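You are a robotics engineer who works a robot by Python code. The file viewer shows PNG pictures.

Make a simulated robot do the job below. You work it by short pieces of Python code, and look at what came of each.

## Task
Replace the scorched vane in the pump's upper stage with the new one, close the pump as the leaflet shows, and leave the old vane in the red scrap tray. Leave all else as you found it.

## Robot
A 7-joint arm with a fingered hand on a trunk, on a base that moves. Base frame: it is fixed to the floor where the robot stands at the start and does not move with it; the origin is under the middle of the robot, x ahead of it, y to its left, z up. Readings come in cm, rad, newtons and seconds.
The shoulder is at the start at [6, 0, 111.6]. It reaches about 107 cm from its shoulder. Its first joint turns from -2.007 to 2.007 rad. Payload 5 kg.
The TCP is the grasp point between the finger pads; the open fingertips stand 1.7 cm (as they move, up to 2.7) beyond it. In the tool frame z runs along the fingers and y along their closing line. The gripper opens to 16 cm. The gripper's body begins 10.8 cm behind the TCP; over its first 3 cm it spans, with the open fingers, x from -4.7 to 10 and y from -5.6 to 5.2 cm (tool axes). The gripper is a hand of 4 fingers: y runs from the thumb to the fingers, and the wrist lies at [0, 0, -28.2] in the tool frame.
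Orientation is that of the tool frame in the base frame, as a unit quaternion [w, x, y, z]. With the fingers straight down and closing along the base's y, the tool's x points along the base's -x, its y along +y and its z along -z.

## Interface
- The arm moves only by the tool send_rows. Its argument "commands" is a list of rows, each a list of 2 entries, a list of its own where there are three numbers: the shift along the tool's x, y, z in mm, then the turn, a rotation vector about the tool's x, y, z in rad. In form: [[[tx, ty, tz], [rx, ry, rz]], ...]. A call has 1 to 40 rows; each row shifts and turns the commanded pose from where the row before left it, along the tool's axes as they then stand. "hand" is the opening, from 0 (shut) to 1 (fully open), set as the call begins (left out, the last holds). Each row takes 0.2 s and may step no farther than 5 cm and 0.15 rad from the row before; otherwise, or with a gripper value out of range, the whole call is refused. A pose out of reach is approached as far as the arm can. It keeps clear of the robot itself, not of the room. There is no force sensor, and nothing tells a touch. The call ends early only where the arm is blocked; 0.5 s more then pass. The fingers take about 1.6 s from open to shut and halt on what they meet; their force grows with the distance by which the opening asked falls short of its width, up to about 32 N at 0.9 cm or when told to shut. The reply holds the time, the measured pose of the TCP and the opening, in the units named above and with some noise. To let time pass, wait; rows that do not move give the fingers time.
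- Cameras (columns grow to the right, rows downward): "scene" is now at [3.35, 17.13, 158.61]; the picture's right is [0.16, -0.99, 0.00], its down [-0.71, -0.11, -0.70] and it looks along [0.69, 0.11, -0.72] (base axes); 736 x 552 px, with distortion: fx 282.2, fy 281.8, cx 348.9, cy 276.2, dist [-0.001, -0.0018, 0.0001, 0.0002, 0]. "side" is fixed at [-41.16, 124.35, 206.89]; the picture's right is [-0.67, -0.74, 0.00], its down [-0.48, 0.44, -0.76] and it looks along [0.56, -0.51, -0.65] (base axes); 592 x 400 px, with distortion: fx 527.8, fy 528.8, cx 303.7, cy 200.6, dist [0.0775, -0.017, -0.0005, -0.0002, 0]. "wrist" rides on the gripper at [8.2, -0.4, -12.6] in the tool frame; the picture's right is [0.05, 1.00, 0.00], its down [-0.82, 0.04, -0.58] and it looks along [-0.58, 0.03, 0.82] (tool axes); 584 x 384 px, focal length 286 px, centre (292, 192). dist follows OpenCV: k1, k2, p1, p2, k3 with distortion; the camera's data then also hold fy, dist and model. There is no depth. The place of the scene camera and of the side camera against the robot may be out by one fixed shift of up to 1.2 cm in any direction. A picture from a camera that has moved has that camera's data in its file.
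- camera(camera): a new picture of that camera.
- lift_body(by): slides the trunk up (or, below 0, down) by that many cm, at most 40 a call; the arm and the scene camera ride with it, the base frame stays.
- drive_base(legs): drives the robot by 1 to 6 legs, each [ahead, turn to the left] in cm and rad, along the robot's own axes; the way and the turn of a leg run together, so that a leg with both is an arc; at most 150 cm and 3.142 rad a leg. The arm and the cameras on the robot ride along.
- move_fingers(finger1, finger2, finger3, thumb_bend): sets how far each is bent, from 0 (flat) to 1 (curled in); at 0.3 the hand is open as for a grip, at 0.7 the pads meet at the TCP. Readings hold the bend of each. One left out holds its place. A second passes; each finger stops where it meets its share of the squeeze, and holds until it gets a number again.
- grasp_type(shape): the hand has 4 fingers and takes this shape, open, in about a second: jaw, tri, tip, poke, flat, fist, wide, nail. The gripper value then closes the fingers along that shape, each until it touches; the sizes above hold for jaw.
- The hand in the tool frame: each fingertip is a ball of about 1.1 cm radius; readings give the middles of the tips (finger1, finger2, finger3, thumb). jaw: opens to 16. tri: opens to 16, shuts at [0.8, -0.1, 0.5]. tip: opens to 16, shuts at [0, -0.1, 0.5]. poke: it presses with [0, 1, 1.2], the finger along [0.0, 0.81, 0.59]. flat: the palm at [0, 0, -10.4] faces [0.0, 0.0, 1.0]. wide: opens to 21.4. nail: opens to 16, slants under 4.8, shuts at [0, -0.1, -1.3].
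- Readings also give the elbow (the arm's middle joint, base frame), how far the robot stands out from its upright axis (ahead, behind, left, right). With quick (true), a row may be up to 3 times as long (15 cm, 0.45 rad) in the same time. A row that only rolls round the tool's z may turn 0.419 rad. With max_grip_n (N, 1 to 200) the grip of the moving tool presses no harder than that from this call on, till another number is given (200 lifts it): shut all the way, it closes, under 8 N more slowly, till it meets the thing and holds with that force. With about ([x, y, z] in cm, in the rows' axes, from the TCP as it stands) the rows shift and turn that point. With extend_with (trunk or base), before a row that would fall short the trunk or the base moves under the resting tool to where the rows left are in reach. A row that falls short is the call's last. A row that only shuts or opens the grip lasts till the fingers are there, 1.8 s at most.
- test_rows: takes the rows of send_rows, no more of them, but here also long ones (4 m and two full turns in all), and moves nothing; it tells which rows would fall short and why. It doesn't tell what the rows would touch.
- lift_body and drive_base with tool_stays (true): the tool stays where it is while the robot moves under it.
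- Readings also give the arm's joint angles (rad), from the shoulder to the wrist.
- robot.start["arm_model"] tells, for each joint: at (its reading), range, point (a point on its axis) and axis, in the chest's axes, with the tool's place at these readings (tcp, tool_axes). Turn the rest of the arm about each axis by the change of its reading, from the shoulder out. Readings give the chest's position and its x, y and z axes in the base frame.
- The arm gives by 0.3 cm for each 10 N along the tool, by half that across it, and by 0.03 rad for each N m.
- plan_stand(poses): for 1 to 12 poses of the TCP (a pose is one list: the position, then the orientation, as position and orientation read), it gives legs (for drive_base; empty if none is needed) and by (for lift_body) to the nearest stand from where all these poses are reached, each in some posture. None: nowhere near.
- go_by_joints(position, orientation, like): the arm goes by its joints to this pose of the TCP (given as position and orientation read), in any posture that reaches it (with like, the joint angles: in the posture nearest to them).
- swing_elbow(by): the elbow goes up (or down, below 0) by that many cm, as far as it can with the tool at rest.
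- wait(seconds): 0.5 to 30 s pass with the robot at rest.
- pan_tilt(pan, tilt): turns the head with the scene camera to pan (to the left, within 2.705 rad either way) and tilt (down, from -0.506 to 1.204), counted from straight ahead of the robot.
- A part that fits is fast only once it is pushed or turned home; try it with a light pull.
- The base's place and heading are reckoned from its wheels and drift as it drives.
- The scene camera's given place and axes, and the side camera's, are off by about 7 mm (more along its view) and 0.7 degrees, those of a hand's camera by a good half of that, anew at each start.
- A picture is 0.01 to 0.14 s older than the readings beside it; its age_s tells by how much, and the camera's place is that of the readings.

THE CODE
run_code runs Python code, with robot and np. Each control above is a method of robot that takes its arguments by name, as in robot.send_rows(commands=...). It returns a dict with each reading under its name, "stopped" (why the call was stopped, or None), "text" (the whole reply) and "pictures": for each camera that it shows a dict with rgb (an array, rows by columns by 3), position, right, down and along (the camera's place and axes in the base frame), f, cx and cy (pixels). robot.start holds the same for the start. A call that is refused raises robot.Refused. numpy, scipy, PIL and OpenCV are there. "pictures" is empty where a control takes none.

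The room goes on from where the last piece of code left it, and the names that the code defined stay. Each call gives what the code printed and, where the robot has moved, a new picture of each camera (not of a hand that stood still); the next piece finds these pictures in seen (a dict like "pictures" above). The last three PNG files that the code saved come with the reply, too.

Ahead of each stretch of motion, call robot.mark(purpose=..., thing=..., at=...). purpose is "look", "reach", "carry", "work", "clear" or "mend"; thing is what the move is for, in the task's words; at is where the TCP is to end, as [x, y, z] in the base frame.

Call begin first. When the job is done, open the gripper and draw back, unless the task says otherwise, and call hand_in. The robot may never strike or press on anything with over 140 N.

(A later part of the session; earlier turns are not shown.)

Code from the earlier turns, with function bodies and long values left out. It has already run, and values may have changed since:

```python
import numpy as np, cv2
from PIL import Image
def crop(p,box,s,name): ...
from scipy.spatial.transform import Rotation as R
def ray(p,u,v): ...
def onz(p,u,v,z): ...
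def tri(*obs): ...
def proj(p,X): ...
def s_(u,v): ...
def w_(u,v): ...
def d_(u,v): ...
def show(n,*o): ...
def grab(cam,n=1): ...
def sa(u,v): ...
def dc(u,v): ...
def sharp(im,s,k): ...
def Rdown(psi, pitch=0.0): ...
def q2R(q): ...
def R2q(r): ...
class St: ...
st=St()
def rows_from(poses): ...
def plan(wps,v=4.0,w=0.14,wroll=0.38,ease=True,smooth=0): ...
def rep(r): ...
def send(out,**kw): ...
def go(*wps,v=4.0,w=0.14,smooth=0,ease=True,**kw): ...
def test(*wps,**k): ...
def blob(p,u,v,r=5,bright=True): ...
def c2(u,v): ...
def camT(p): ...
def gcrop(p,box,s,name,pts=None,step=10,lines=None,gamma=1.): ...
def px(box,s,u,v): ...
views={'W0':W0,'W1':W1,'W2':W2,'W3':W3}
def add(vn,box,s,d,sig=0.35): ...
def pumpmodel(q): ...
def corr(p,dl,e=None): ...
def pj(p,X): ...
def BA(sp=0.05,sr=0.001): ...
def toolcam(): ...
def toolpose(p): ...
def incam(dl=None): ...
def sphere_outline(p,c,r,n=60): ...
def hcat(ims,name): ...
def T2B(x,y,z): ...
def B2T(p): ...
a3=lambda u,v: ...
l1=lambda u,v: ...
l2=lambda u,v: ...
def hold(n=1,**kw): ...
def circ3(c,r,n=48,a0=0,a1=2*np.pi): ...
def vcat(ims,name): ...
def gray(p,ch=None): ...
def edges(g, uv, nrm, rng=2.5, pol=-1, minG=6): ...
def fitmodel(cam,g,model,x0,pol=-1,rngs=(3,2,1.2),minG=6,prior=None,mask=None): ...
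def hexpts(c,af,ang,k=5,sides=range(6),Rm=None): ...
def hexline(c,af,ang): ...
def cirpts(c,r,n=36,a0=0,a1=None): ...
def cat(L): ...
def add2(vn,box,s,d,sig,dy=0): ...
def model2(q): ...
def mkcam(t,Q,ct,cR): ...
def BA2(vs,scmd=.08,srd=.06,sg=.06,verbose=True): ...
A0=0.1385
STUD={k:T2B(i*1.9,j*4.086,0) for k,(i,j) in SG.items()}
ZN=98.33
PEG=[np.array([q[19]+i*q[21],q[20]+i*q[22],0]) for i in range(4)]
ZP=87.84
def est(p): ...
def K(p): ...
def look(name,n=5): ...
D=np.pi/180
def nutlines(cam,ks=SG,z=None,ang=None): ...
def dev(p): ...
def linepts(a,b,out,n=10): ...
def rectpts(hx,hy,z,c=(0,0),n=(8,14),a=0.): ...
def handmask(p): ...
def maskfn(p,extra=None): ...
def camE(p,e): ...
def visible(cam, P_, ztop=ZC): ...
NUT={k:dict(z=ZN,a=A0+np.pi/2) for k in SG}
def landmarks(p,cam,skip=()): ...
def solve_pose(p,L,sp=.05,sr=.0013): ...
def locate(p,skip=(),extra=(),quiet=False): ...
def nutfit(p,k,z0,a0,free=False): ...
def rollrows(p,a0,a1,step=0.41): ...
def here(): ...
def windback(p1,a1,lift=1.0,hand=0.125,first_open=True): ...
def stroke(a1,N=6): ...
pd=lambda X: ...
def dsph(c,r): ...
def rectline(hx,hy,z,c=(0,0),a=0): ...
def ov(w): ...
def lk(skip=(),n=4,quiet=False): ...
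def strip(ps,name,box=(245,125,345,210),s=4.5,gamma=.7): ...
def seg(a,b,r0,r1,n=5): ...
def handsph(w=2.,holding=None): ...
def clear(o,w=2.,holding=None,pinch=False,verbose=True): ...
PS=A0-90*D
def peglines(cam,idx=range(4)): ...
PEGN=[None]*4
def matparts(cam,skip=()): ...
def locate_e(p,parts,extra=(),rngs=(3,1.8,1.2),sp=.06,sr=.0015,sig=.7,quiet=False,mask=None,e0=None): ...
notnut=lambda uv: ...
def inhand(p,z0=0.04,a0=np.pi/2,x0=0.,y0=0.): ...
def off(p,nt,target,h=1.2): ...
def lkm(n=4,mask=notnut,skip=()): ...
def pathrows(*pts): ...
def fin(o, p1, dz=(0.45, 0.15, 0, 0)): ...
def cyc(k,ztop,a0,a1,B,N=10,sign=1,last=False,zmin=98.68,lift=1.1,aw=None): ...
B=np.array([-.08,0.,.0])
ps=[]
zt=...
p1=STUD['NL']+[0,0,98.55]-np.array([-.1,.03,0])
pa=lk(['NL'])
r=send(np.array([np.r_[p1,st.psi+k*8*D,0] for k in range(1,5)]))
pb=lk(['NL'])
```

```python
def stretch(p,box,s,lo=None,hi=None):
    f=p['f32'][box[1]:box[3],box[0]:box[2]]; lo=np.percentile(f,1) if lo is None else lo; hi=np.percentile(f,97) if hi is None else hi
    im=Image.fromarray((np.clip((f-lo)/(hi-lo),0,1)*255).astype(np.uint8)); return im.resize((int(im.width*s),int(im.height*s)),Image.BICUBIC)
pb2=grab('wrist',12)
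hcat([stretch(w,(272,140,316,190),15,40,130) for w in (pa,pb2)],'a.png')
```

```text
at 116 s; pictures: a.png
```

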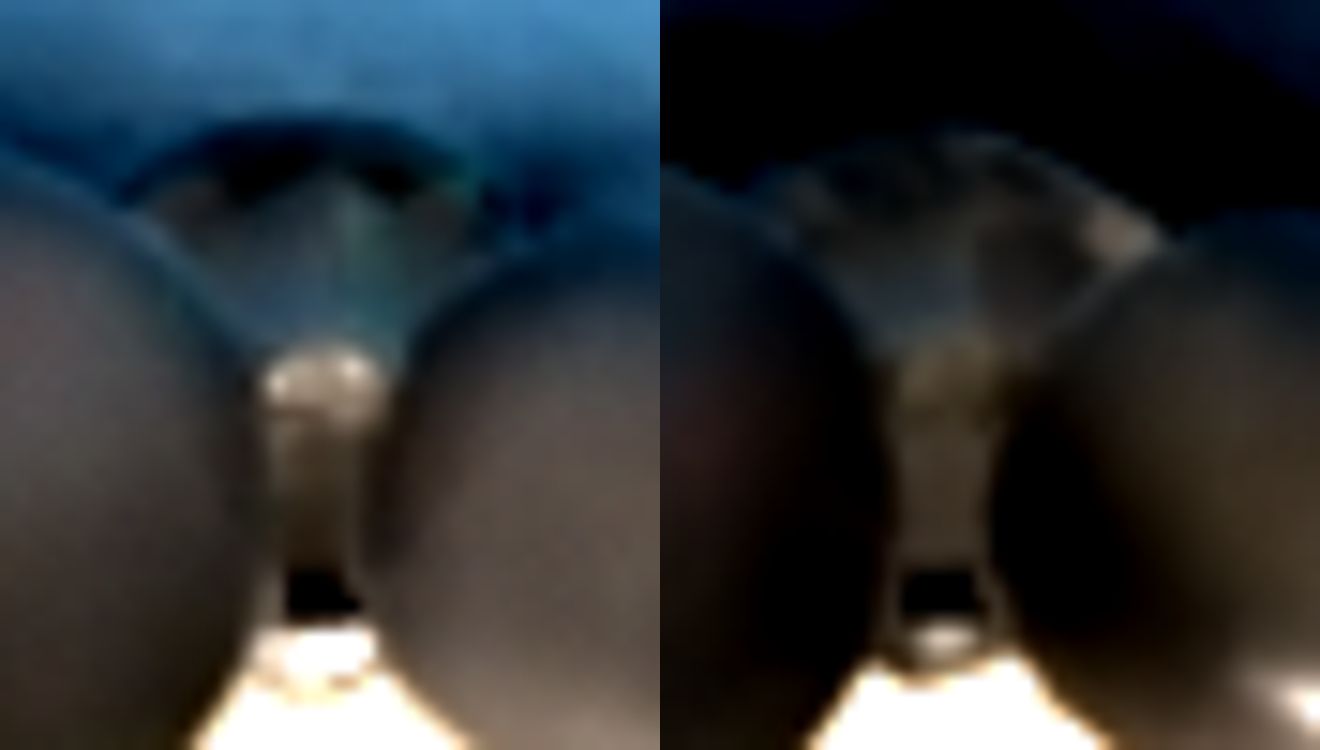

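```python
r=robot.move_fingers(finger1=0.03,finger3=0.03); rep(r); print(r['fingertips'],r['bend'])
ok=r['fingertips'][0][1]>11.3 and r['gripper_width']<1.1
if ok:
    r=send(rollrows(st.p,st.psi,A0+60*D)); print(r['fingertips'])
    pa=lk(['NL'])
    zt=ZN+.104
    r=windback(STUD['NL']+[0,0,98.6]-B,A0-240*D,lift=1.1)
    p=lk(['NL']); nutfit(p,'NL',zt,A0+np.pi/2); strip([pa,p],'a.png',s=7)
```

```text
t 116.8 pos [54.45, 33.83, 98.55] err [-0.25 -0.06  0.  ] rot [ 0.001 -0.006  0.008] w 11.31 stop None
[[3.05, 10.93, -0.21], [0.05, 1.0, 0.55], [-3.07, 12.29, -1.24], [0.06, -1.45, 0.48]] [0.14, 0.71, 0.03, 0.68]
at 117 s; pictures: scene, wrist, side
```

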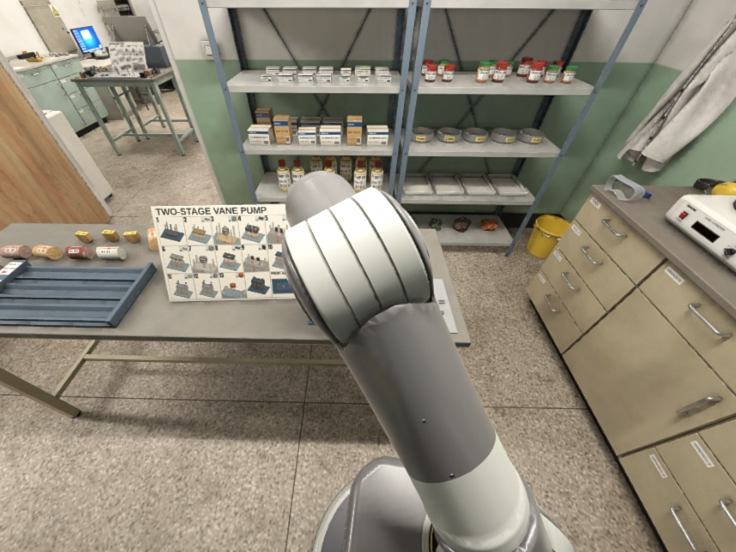

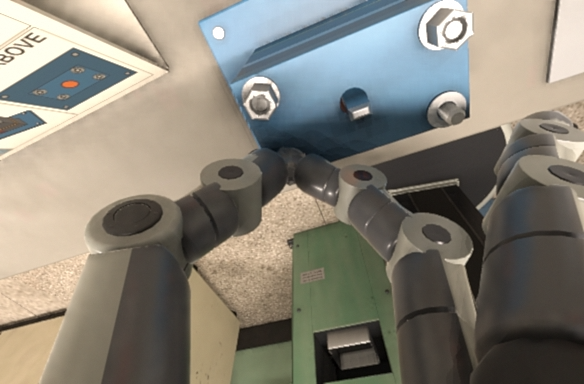

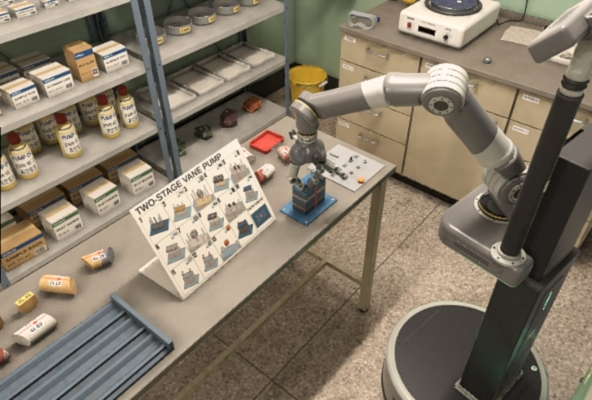

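```python
print(robot.test_rows(commands=[[[0,0,0],[0,0,0]]])['text'])
r=send(rollrows(st.p,st.psi,A0+60*D)); print(r['fingertips'],r['bend'])
pa=lk(['NL'])
r=robot.move_fingers(finger2=0.645,thumb_bend=0.64); rep(r); print(r['fingertips'],r['bend'])
zt=ZN+.104
r=windback(STUD['NL']+[0,0,98.6]-B,A0-240*D,lift=1.2,first_open=False); print(r['fingertips'],r['shape'])
p=lk(['NL']); nutfit(p,'NL',zt,A0+np.pi/2); strip([pa,p],'a.png',s=7)
```

```text
every row is in reach
fingertips at the last pose, as now bent (base frame): [[54.6, 22.6, 98.8], [54.3, 32.9, 98.1], [48.4, 22.8, 99.9], [55.0, 35.3, 98.2]]
t 119.8 pos [54.62, 33.93, 98.68] err [-0.08  0.04  0.13] rot [0.002 0.001 0.018] w 10.95 stop None
[[3.07, 10.59, -0.07], [-0.01, 1.08, 0.52], [-3.07, 12.29, -1.24], [0.0, -1.48, 0.34]] [0.15, 0.7, 0.03, 0.68]
W37 tool [-1.98  4.12 98.61] dev [-0.182  0.056  0.063] [-0.1  2.1 16.2]
  loc ['bNL', 'nFR'] shift [0.031 0.005 0.001] res 0.3 tool [-1.95  4.12 98.61] dev [-0.151  0.061  0.064]
t 121.1 pos [54.59, 33.73, 98.73] err [-0.11 -0.16  0.18] rot [-0.001  0.002  0.01 ] w 12.24 stop None
[[2.98, 10.92, -0.19], [-0.01, 2.36, 0.58], [-3.07, 12.29, -1.24], [-0.08, -2.49, 0.41]] [0.14, 0.64, 0.03, 0.63]
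t 125.0 pos [54.75, 33.81, 98.8] err [ 0.07 -0.11  0.2 ] rot [-0.002  0.001  0.006] w 1.93 stop None
[[3.05, 12.47, -1.52], [-0.04, 2.02, 0.58], [-3.01, 12.4, -1.51], [-0.02, -2.3, 0.42]] tip
W38 tool [-1.95  4.03 98.78] dev [-0.126 -0.061  0.176] [-0.4 -0.6  5.9]
  loc ['bFL'] shift [ 0.004 -0.035 -0.014] res 0.3 tool [-1.95  4.   98.76] dev [-0.122 -0.096  0.162]
  nut NL top 98.423 rise 0.093 angle off -7.2 side -0.018 29 0.19
at 125 s; pictures: scene, wrist, side, a.png
```

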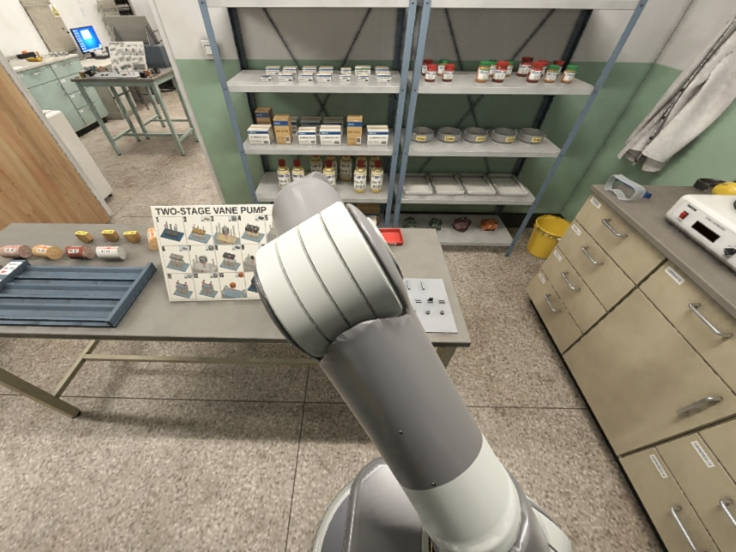

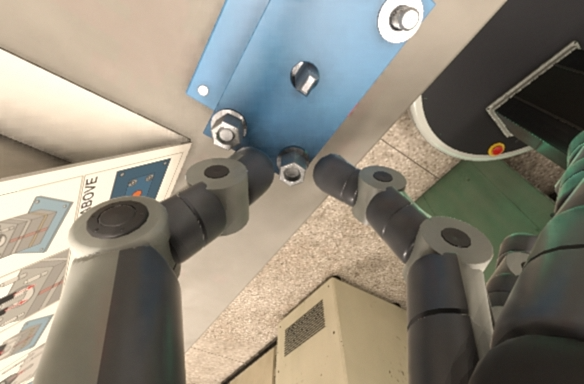

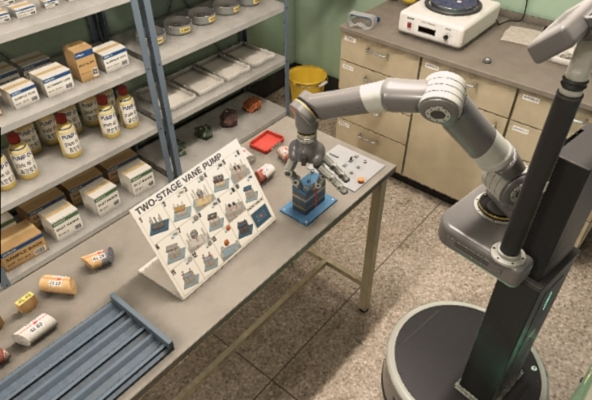

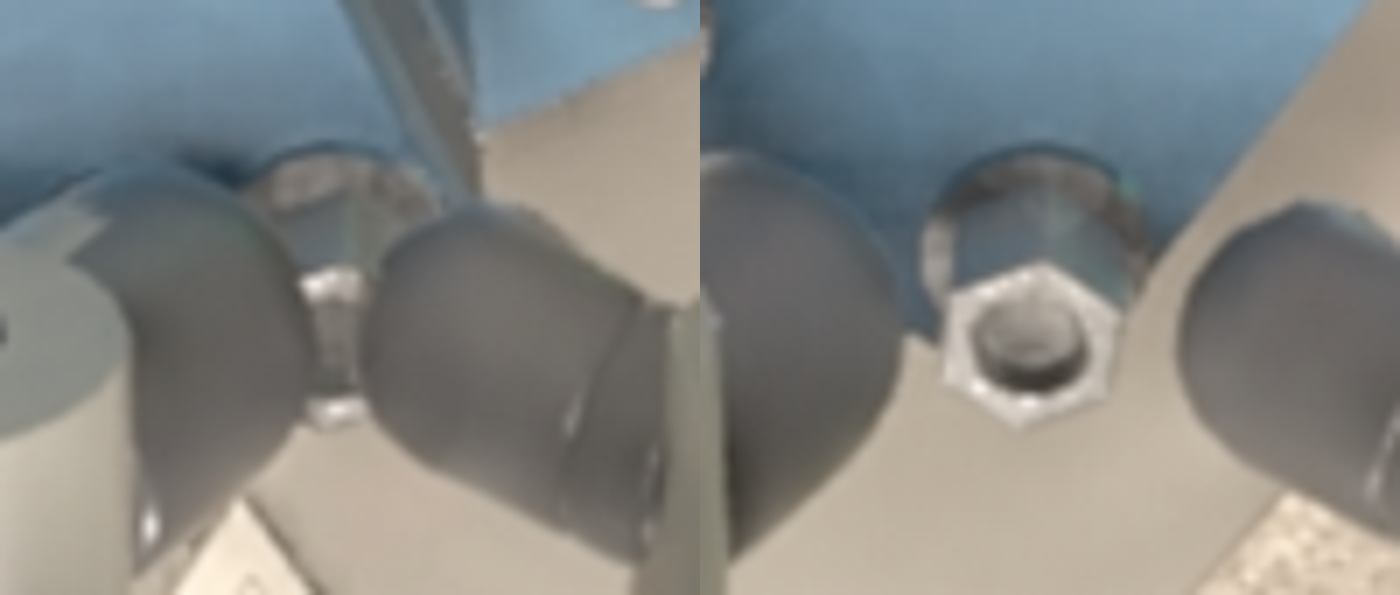

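```python
def stroke(a1,N=14,hand=0.05,dwell=2):
    return send(np.vstack([here()]*dwell+[rollrows(st.p,st.psi,a1)]),hand=hand,max_grip_n=N)
ps=[]
for it in range(3):
    zt0=zt
    zt=cyc('NL',zt,A0-240*D,A0+60*D,np.array([-.1,-.03,.03]),N=14,zmin=98.62); print(st.log[-2][3]['fingertips'][0])
    p=lk(['NL']); z,a=nutfit(p,'NL',zt,A0+np.pi/2); print('expected',zt); ps.append(p)
    if abs(z-zt)>0.085: break
strip(ps,'a.png',s=4.6)
```

```text
t 129.0 pos [54.65, 33.91, 98.78] err [-0.03 -0.01  0.18] rot [0.003 0.002 0.015] w 1.17 stop None
   tips [-0.01, 1.39, 0.51] [0.06, -1.58, 0.23] j [-0.314, 0.567, 0.41, 1.55, -0.593, 1.265, -2.342]
t 133.7 pos [54.55, 34.09, 98.7] err [-0.15  0.14  0.11] rot [-0.002 -0.004  0.008] w 1.96 stop None
[2.95, 9.49, 0.38]
W39 tool [-1.97  4.2  98.64] dev [-0.185  0.076  0.053] [-0.1 -3.6  7.2]
  loc ['bFL'] shift [-0.007 -0.038 -0.016] res 0.3 tool [-1.98  4.17 98.63] dev [-0.192  0.039  0.037]
  nut NL top 98.497 rise 0.167 angle off -3.4 side -0.037 27 0.18
expected 98.53816666666667
t 137.8 pos [54.51, 33.91, 98.61] err [-0.19 -0.04  0.02] rot [ 0.002 -0.003  0.01 ] w 0.68 stop None
   tips [-0.08, 1.33, 0.61] [-0.03, -1.63, 0.4] j [-0.307, 0.565, 0.421, 1.559, -0.602, 1.257, -2.325]
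t 142.6 pos [54.47, 33.89, 98.61] err [-0.23 -0.06 -0.02] rot [-0.001  0.003  0.011] w 2.02 stop None
[2.97, 10.76, -0.33]
W40 tool [-2.05  4.11 98.66] dev [-0.251 -0.024  0.028] [-0.6  0.5  8.7]
  loc ['bFL'] shift [ 0.028 -0.067 -0.027] res 0.7 tool [-2.03  4.04 98.63] dev [-0.222 -0.091  0.001]
  nut NL top 98.628 rise 0.298 angle off 3.1 side -0.021 30 0.2
expected 98.64233333333334
t 146.9 pos [54.44, 33.95, 98.79] err [-0.26  0.    0.16] rot [0.002 0.001 0.018] w 0.65 stop None
   tips [0.01, 1.22, 0.66] [0.02, -1.56, 0.39] j [-0.281, 0.574, 0.457, 1.552, -0.627, 1.269, -2.323]
t 151.6 pos [54.49, 34.01, 98.75] err [-0.21  0.06  0.01] rot [-0.004 -0.003  0.015] w 1.93 stop None
[2.96, 10.67, -0.12]
W41 tool [-2.01  4.17 98.72] dev [-0.224  0.041 -0.014] [-3.1 -2.2 12.4]
  loc ['bFL'] shift [ 0.004 -0.064 -0.026] res 0.6 tool [-2.02  4.11 98.7 ] dev [-0.22  -0.024 -0.04 ]
  nut NL top 98.763 rise 0.433 angle off 0.4 side -0.004 29 0.25
expected 98.74650000000001
at 152 s; pictures: scene, wrist, side, a.png
```

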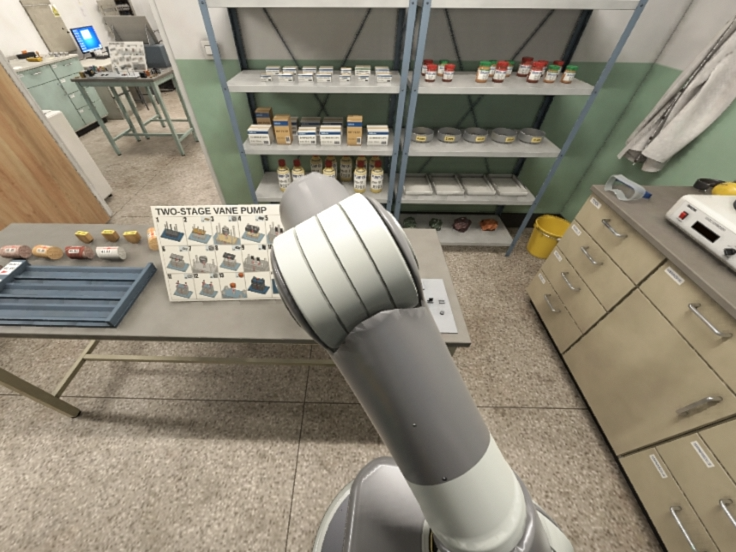

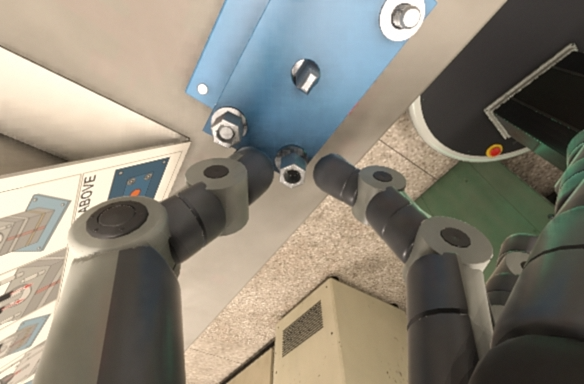

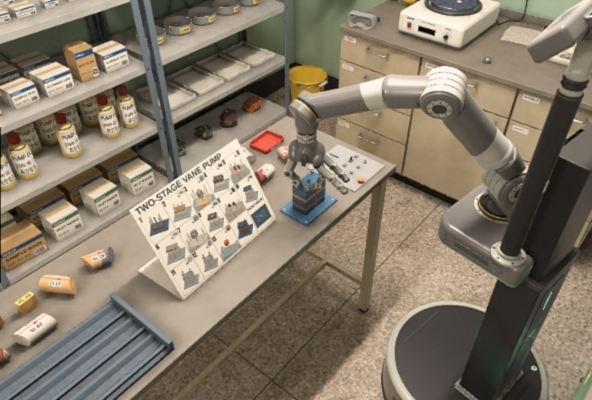

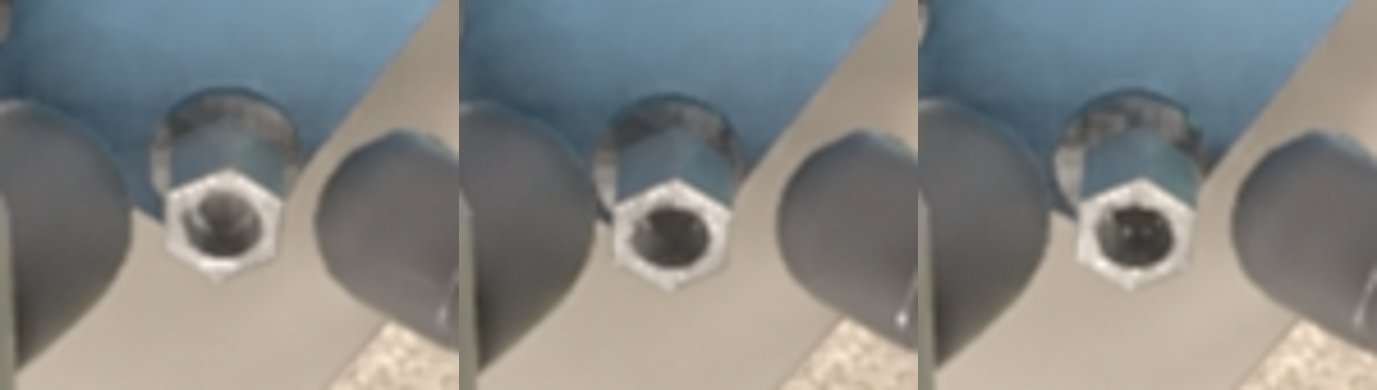

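```python
B=np.array([-.2,-.02,.03])
p1=STUD['NL']+[0,0,98.82]-B
r=send(np.vstack([np.r_[p1,st.psi,0]]*4+[rollrows(p1,st.psi,A0+60*D)]),hand=0.05,max_grip_n=8); print(r['fingertips'])
pa=lk(['NL']); nutfit(pa,'NL',98.85,A0+np.pi/2); xa,i=inhand(pa); print(xa.round(3),i['n'])
r=go((st.p+[0,0,0.3],st.psi)); print(r['fingertips'])
pb=lk(['NL']); xb,i=inhand(pb); print(xb.round(3),i['n'])
strip([pa,pb],'a.png',s=7)
```

```text
t 155.7 pos [54.66, 33.85, 98.88] err [-0.14 -0.09  0.09] rot [0.001 0.003 0.022] w 0.98 stop None
[[2.98, 9.53, 0.32], [-0.02, 1.51, 0.63], [-3.07, 9.41, 0.53], [0.05, -1.68, 0.37]]
W42 tool [-1.93  4.05 98.88] dev [-0.225 -0.058  0.089] [ 0.4  2.6 18.5]
  loc ['bNL', 'nFR'] shift [ 0.069 -0.019  0.024] res 0.3 tool [-1.86  4.02 98.9 ] dev [-0.156 -0.077  0.113]
  nut NL top 98.83 rise 0.5 angle off 1.3 side -0.01 21 0.13
[-0.017  0.049  1.575] 20
t 156.3 pos [54.56, 33.95, 99.06] err [-0.24  0.01 -0.03] rot [0.003 0.002 0.018] w 0.98 stop None
[[2.98, 9.53, 0.32], [-0.02, 1.51, 0.63], [-3.06, 9.46, 0.36], [0.05, -1.68, 0.37]]
W43 tool [-1.9   4.12 99.08] dev [-0.2    0.015 -0.01 ] [ 1.2  2.2 14. ]
  loc ['bNL', 'nFR'] shift [ 0.033 -0.083  0.013] res 0.4 tool [-1.87  4.03 99.09] dev [-0.168 -0.068  0.003]
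[0.002 0.024 1.571] 20
at 156 s; pictures: scene, wrist, side, a.png
```

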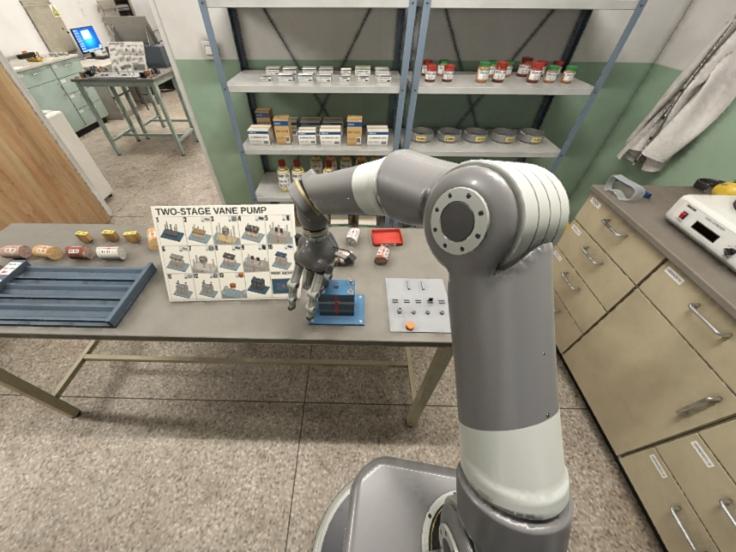

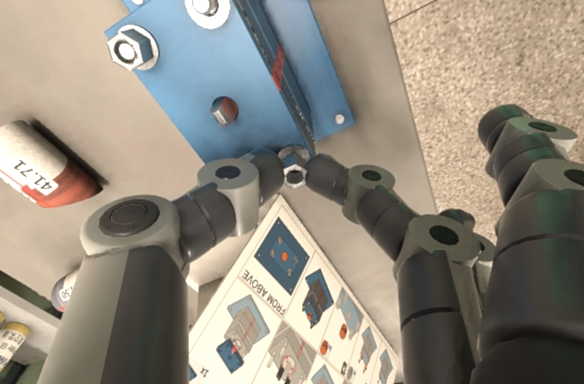

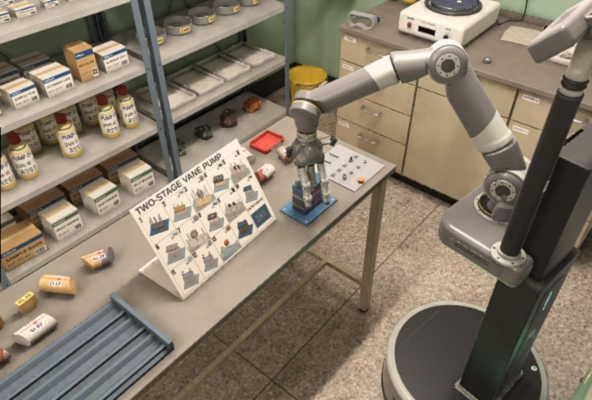

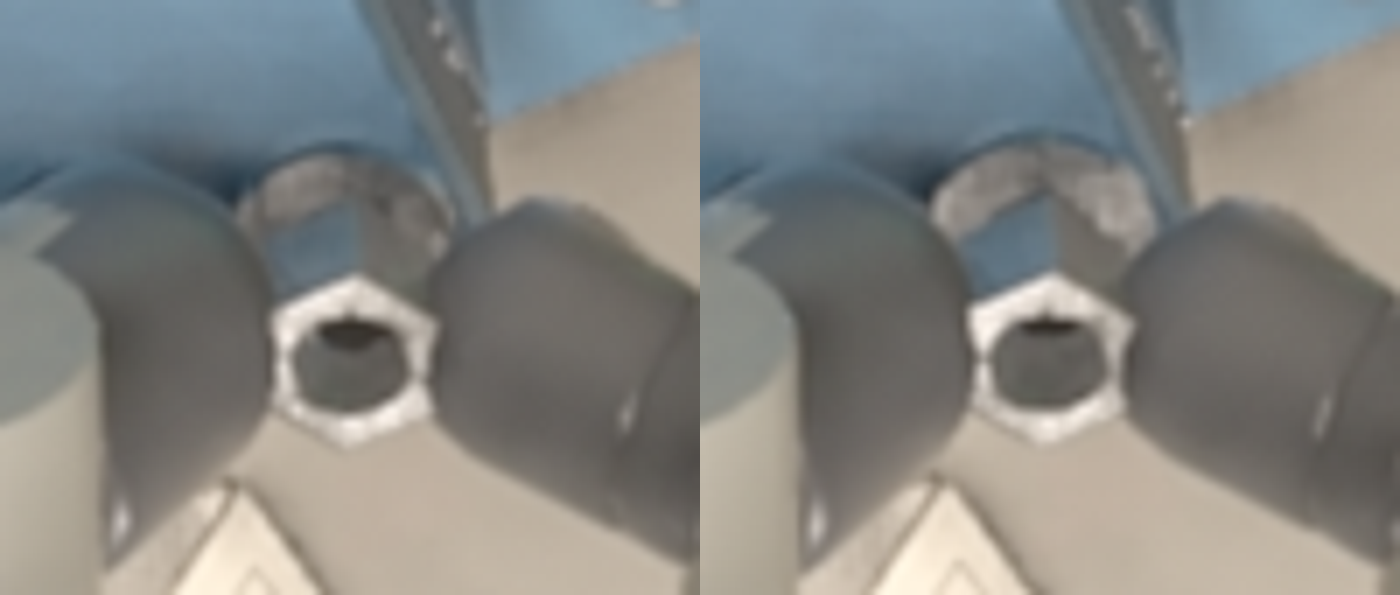

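```python
NUT['NL']=None
def topeg(i,nt,B,via):
    robot.mark(purpose='carry',thing=NAME,at=list(PEG[i]+[0,0,88.6]))
    tgt=PEG[i]+[0,0,ZP+.25+1.2+nt[2]]-Rdown(PS).apply(nt*[1,1,0])-B
    o=plan(via+[(tgt+[0,0,3.5],PS),(tgt+[0,0,.9],PS)],smooth=1.5); o=fin(o,tgt,(.45,.15,0,0)); c=clear(o[4:],1,None)
    assert min(c['leaf'],c['core1'],c['core2'])>.5 and c['pump']>-1.2
    r=send(o); p=lkm(); x,inf=inhand(p,nt[2],x0=nt[0],y0=nt[1]); print('  inhand',x.round(3),inf['n']); d=off(p,nt,PEG[i]+[0,0,ZP+.2]); return p,d
NAME='near left nut'
nt=np.array([.02,.025,.07])
B=np.array([-.1,-.05,0.])
p,d=topeg(1,nt,B,[(st.p+[0,0,2.4],st.psi),(T2B(-1.2,-18,101.3),A0-45*D)])
gcrop(p,(255,95,335,225),7,'a.png',lines=peglines(p['cam'],[1,2]),gamma=.5)
```

```text
clear {'pump': 1.3, 'table': 1.1}
t 161.6 pos [59.7, 6.62, 89.53] err [0.28 0.11 0.17] rot [0.    0.    0.014] w 0.97 stop None
W44 tool [ -0.69 -23.75  89.46] dev [0.222 0.01  0.103] [-0.5  0.4 11.7]
  loc_e n 85 / 110 med 0.21 shift [-0.004  0.117 -0.014] [0.2 0.6 1.2] tool [ -0.68 -23.63  89.45] dev [0.219 0.127 0.089]
  inhand [-0.046 -0.008  1.577] 16
  offset [0.317 0.177 0.139]
at 162 s; pictures: scene, wrist, side, a.png
```

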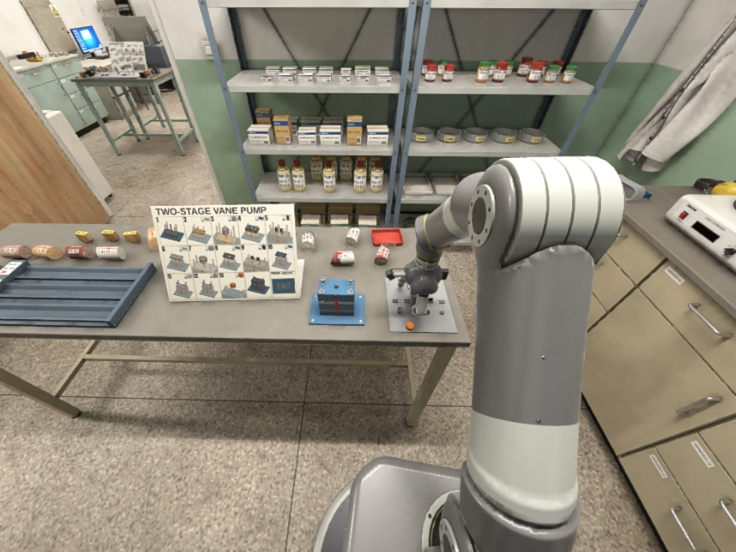

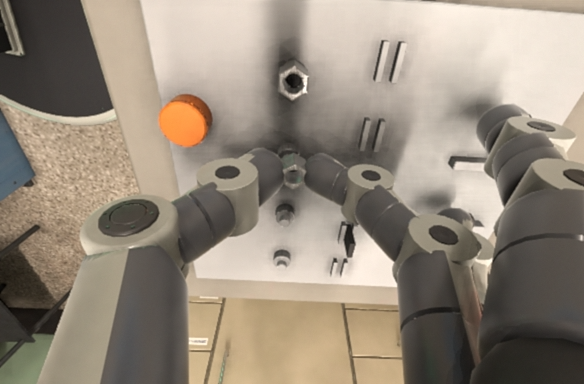

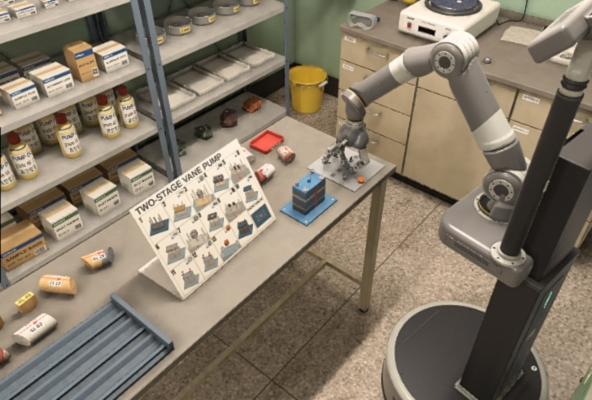

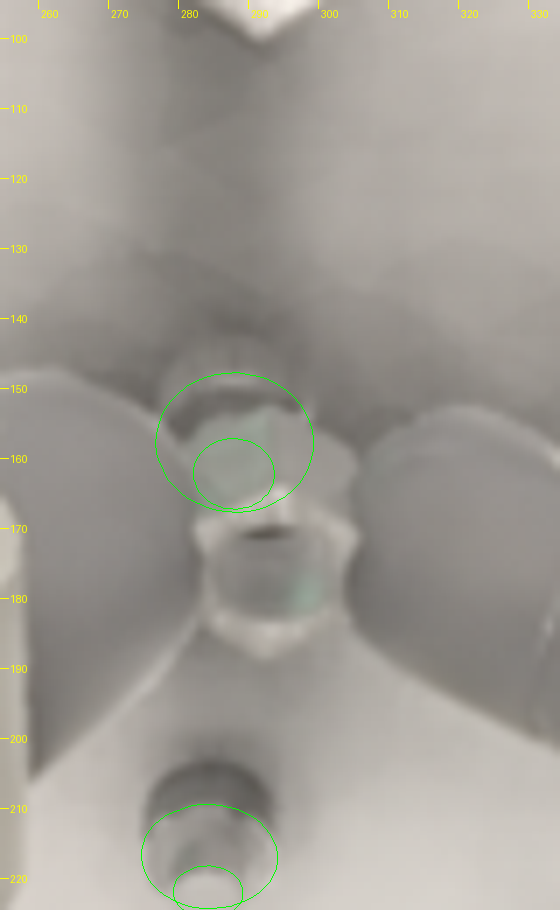

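```python
nt=np.array([-.02,0.,.07]); d=off(p,nt,PEG[1]+[0,0,ZP+.2])
r=send(pathrows(st.p-d*[.75,.75,.6],st.p-d*[.75,.75,.6]))
p=lkm(); d=off(p,nt,PEG[1]+[0,0,ZP+.2])
```

```text
offset [0.298 0.133 0.139]
t 162.1 pos [59.58, 6.68, 89.47] err [0.39 0.27 0.19] rot [-0.001 -0.002  0.017] w 0.97 stop None
W45 tool [ -0.88 -23.64  89.37] dev [0.244 0.193 0.098] [-0.9 -1.1 13.2]
  loc_e n 91 / 110 med 0.2 shift [0.031 0.004 0.046] [0.1 0.7 0.4] tool [ -0.85 -23.64  89.42] dev [0.274 0.196 0.143]
  offset [0.132 0.102 0.11 ]
at 162 s; pictures: scene, wrist, side
```

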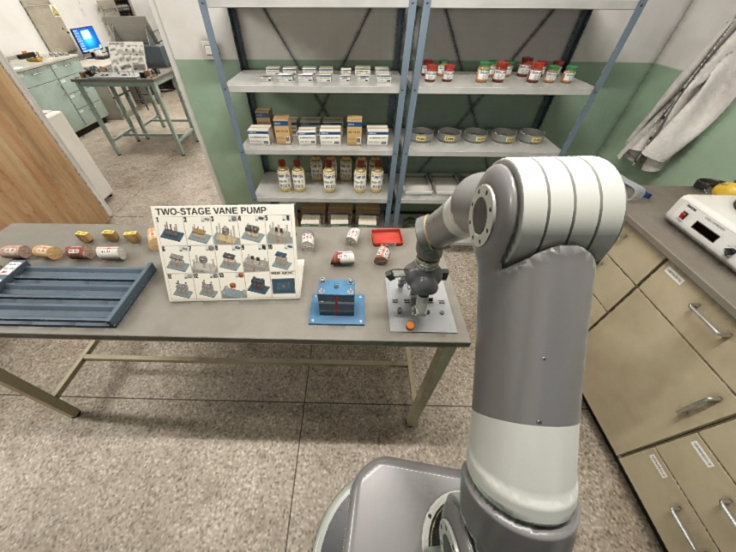

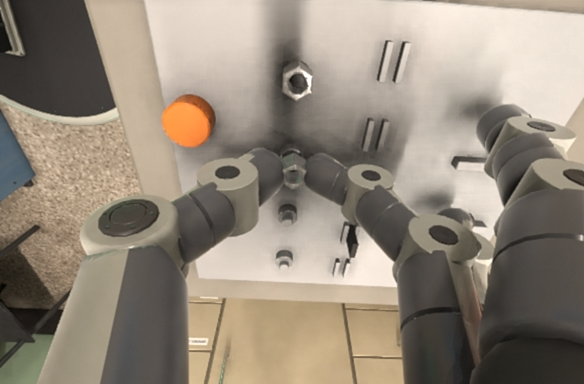

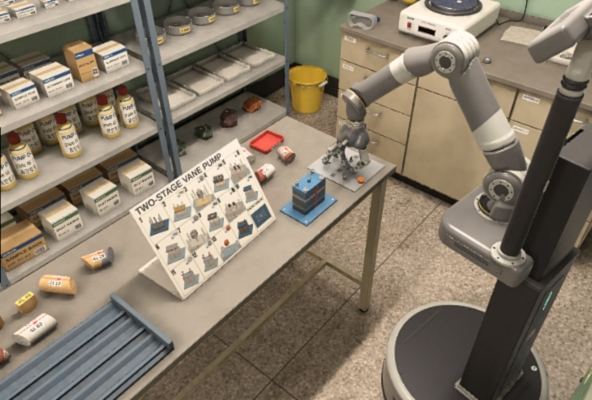

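```python
def center(p,nt,target,tol=.075,lkf=None,h=1.2,maxit=3,gain=.9):
    d=off(p,nt,target,h)
    for it in range(maxit):
        if np.hypot(*d[:2])<tol: break
        send(pathrows(st.p-d*[gain,gain,.7])); p=(lkf or lkm)(); d=off(p,nt,target,h)
    return p,d
def seat(p,d,nt,i):
    p0=st.p-0.8*d*[1,1,0]; dz=d[2]+.2+(ZP-87.35)-.03
    send(pathrows(p0-[0,0,dz*.25],p0-[0,0,dz*.5],p0-[0,0,dz*.75],p0-[0,0,dz]))
    p=lkm(); d=off(p,nt,PEG[i]+[0,0,87.35]); x,inf=inhand(p,nt[2],x0=nt[0],y0=nt[1]); print('  inhand',x.round(3),inf['n'])
    gcrop(p,(255,125,335,225),7,'a.png',gamma=.5); return p
p,d=center(p,nt,PEG[1]+[0,0,ZP+.2])
if np.hypot(*d[:2])<.09: p=seat(p,d,nt,1)
```

```text
offset [0.132 0.102 0.11 ]
t 162.7 pos [59.3, 6.51, 89.16] err [ 0.23  0.2  -0.04] rot [-0.001 -0.002  0.017] w 0.97 stop None
W46 tool [ -1.03 -23.85  89.18] dev [ 0.245  0.055 -0.021] [-0.9 -0.3 14.2]
  loc_e n 85 / 107 med 0.21 shift [0.052 0.067 0.061] [-0.1  0.6 -0.2] tool [ -0.97 -23.79  89.24] dev [0.298 0.122 0.04 ]
  offset [ 0.035 -0.064 -0.07 ]
t 164.0 pos [59.35, 6.44, 88.67] err [0.3  0.07 0.06] rot [-0.001 -0.002  0.017] w 1.05 stop None
W47 tool [ -1.02 -23.82  88.62] dev [0.283 0.04  0.015] [-0.8 -1.  13.6]
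  loc_e n 84 / 99 med 0.18 shift [-0.018  0.075 -0.062] [ 0.7  0.7 -0.2] tool [ -1.02 -23.74  88.56] dev [ 0.266  0.116 -0.046]
  offset [-0.024 -0.019 -0.057]
  inhand [-0.077  0.001  1.537] 17
at 164 s; pictures: scene, wrist, side, a.png
```

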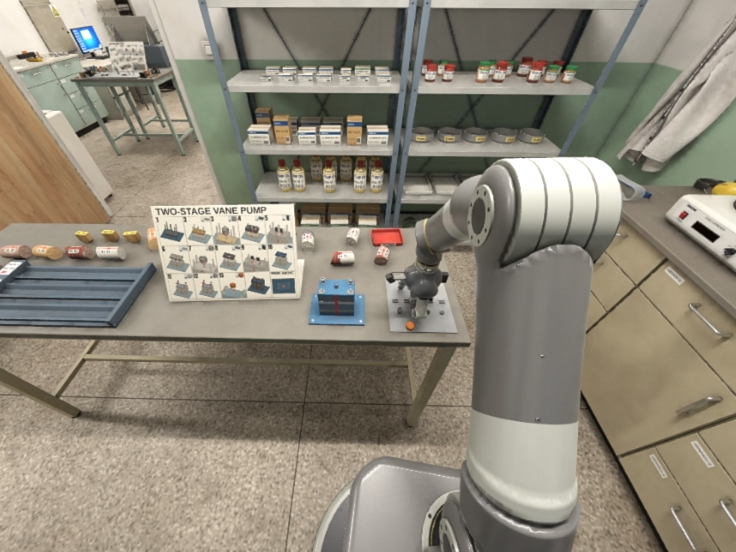

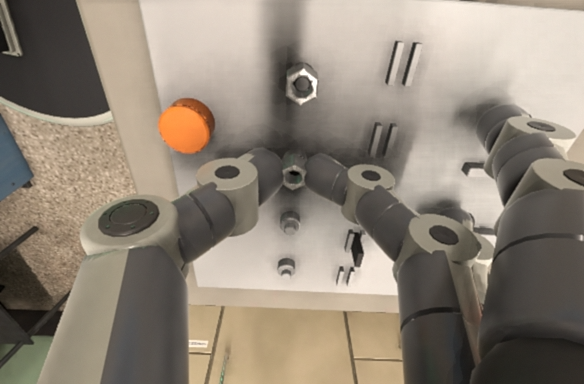

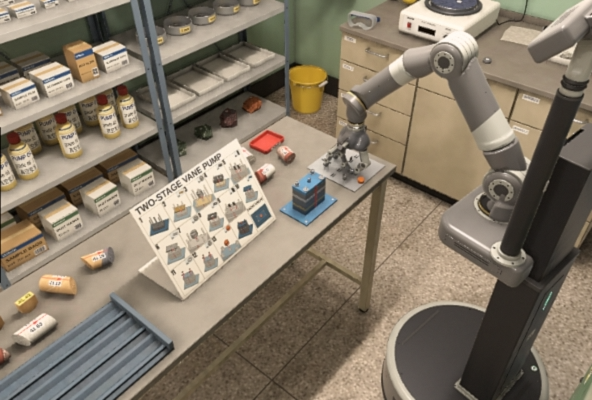

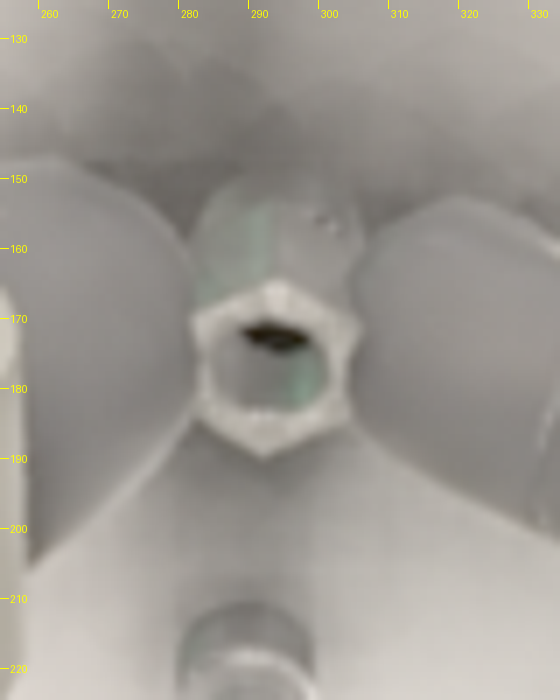

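```python
st.cp=st.p.copy(); st.cR=st.R
def rows_from(poses):
    p,Rr=st.cp.copy(),st.cR; rows=[]
    for q,Q in poses:
        t=Rr.inv().apply(q-p)*10; w=(Rr.inv()*Q).as_rotvec()
        rows.append([[round(float(a),3)+0. for a in t],[round(float(a),6)+0. for a in w]]); p,Rr=q,Q
    return rows
def send(out,**kw):
    out=np.array(out)
    pend=np.linalg.norm(st.cp-st.p)>1e-6 or (st.cR*st.R.inv()).magnitude()>1e-7
    if pend and abs(out[0][3]-st.psi)>.12: out=np.vstack([here(),out])
    for i in range(0,len(out),40):
        o=out[i:i+40]; poses=[(a[:3],Rdown(a[3],a[4])) for a in o]
        r=robot.send_rows(commands=rows_from(poses),**kw)
        st.p,st.R=poses[-1][0].copy(),poses[-1][1]; st.psi,st.pitch=o[-1][3],o[-1][4]; st.cp,st.cR=st.p.copy(),st.R
        rep(r)
        if r['stopped']: print(r['text']); raise RuntimeError('stopped')
    return r
def sync(p,gp=.8,gr=.7):
    st.cp=st.p+gp*(p['t']-st.p); w=(p['Q']*st.R.inv()).as_rotvec(); st.cR=R.from_rotvec(w*[gr*.6,gr*.6,gr])*st.R
def rebase(p,g=1.):
    # take the measured pose as the wanted one: no correcting move follows
    w=(p['Q']*st.R.inv()).as_rotvec(); st.p=st.p+g*(p['t']-st.p); st.psi+=g*w[2]; st.R=Rdown(st.psi,st.pitch); st.cp,st.cR=st.p.copy(),st.R
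robot.mark(purpose='clear',thing=NAME,at=list(st.p+[0,0,3]))
r=hold(1,hand=0.125)
pq=lkm(); PEGN[1]=dict(d=np.zeros(3),a=PS+np.pi/2); rebase(pq,.9)
NAME='far right nut'
robot.mark(purpose='reach',thing=NAME,at=list(STUD['FR']+[0,0,98.6]))
t1=STUD['FR']+[0,0,100.3]
o=plan([(st.p+[0,0,4],st.psi),(T2B(0,-17,101.5),A0-150*D),(t1+[0,0,1.0],A0-240*D)],smooth=2); o=fin(o,t1,(.4,0)); clear(o[3:],2,False,pinch=True)
r=send(o); print(r['joint angles'])
p=lk(['FR']); z,a=nutfit(p,'FR',ZN,A0+np.pi/2); strip([pq,p],'a.png',box=(225,105,365,225),s=5)
```

```text
t 165.3 pos [59.34, 6.44, 88.67] err [0.29 0.07 0.06] rot [-0.001 -0.002  0.017] w 1.96 stop None
W48 tool [ -1.02 -23.82  88.62] dev [0.277 0.04  0.015] [-0.9 -0.5 13.6]
  loc_e n 87 / 99 med 0.2 shift [-0.01   0.082 -0.064] [ 0.8  0.8 -0.2] tool [ -1.02 -23.73  88.56] dev [ 0.267  0.122 -0.049]
clear {'pump': 0.3, 'table': 0.3}
t 170.6 pos [59.47, 26.19, 100.33] err [-0.02 -0.16  0.03] rot [-0.002  0.001  0.006] w 2.0 stop None
[-0.866, 0.593, -0.583, 1.518, -0.033, 1.342, 2.309]
W49 tool [  1.83  -4.2  100.33] dev [-0.054 -0.124  0.035] [-2.   1.2  5.6]
  loc ['bNR', 'bFR'] shift [-0.011  0.042  0.009] res 0.3 tool [  1.82  -4.16 100.34] dev [-0.065 -0.082  0.044]
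  nut FR top 98.407 rise 0.077 angle off 0.5 side 0.013 30 0.06
at 171 s; pictures: scene, wrist, side, a.png
```

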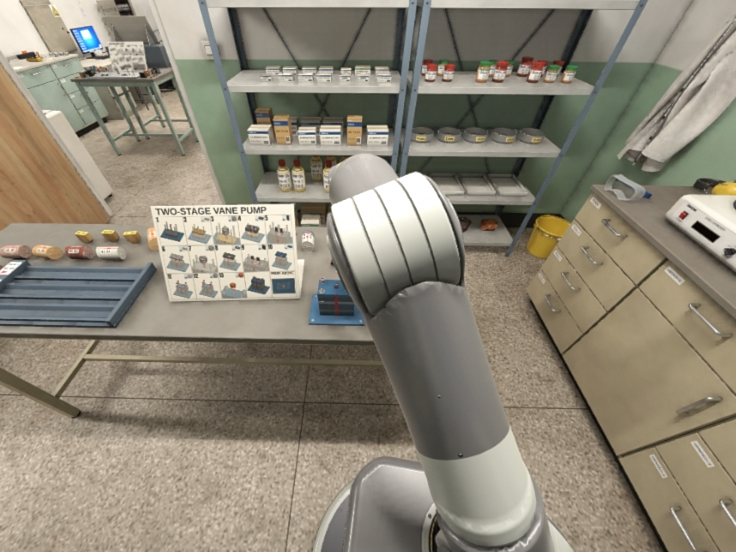

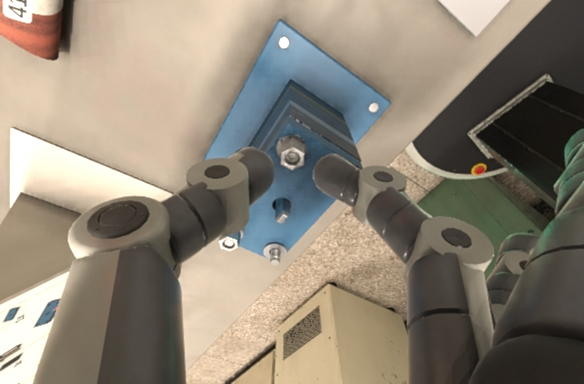

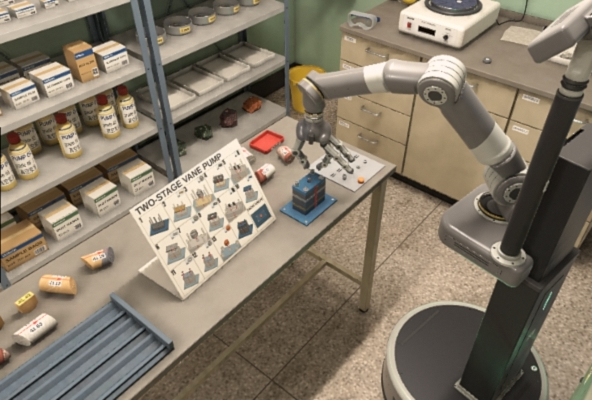

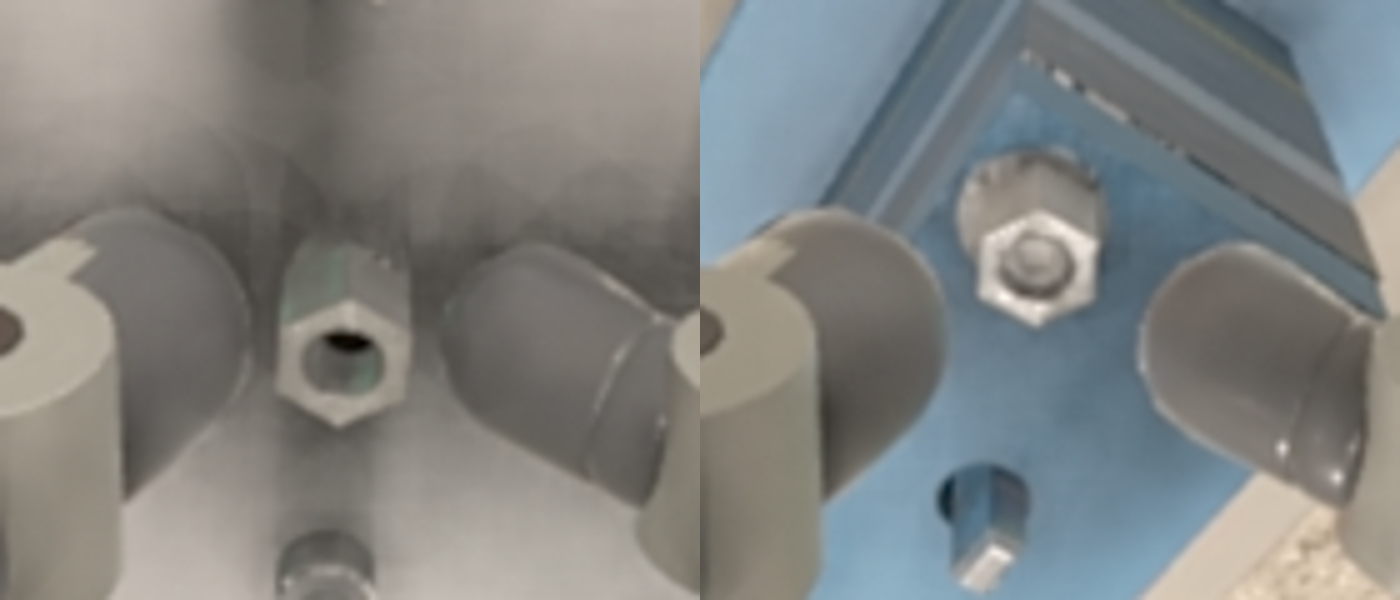

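```python
sync(p)
p1=STUD['FR']+[0,0,98.55]
r=send(np.array([np.r_[p1+[0,0,k],A0-240*D,0] for k in (1.0,.4,.1,0)]),max_grip_n=24)
def fingers(**kw):
    r=robot.move_fingers(**kw); rep(r); print('   tips',r['fingertips'],r['bend']); return r
r=fingers(finger2=0.76,thumb_bend=0.76)
pa=lk(['FR'])
gap=r['fingertips'][1][1]-r['fingertips'][3][1]; print('gap',gap)
if 2.2<gap<2.75:
    robot.mark(purpose='work',thing=NAME,at=list(STUD['FR']+[0,0,98.6]))
    r=send(np.array([np.r_[p1,st.psi+k*8*D,0] for k in range(1,5)])); print(r['fingertips'])
pb=lk(['FR'],n=8); hcat([stretch(w,(262,135,326,195),11) for w in (pa,pb)],'a.png')
```

```text
t 171.6 pos [59.6, 26.41, 98.67] err [0.11 0.06 0.12] rot [-0.003  0.004 -0.002] w 2.0 stop None
t 172.6 pos [59.66, 26.53, 98.79] err [0.17 0.18 0.24] rot [ 0.003 -0.004  0.002] w 12.68 stop None
   tips [[3.0, 12.42, -1.39], [0.04, 1.65, 0.48], [-3.01, 12.49, -1.49], [-0.02, -1.31, 0.29]] [0.02, 0.67, 0.01, 0.69]
W50 tool [ 2.05 -3.95 98.72] dev [0.129 0.151 0.171] [ 2.6 -3.   0.9]
  loc ['bNR', 'bFR'] shift [ 0.061 -0.03  -0.012] res 0.7 tool [ 2.11 -3.99 98.71] dev [0.191 0.121 0.159]
gap 2.96
W51 tool [ 2.05 -3.95 98.72] dev [0.129 0.151 0.171] [ 2.6 -3.   0.9]
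  loc ['bNR', 'bFR'] shift [ 0.061 -0.03  -0.012] res 0.7 tool [ 2.11 -3.99 98.71] dev [0.191 0.122 0.159]
at 173 s; pictures: scene, wrist, side, a.png
```

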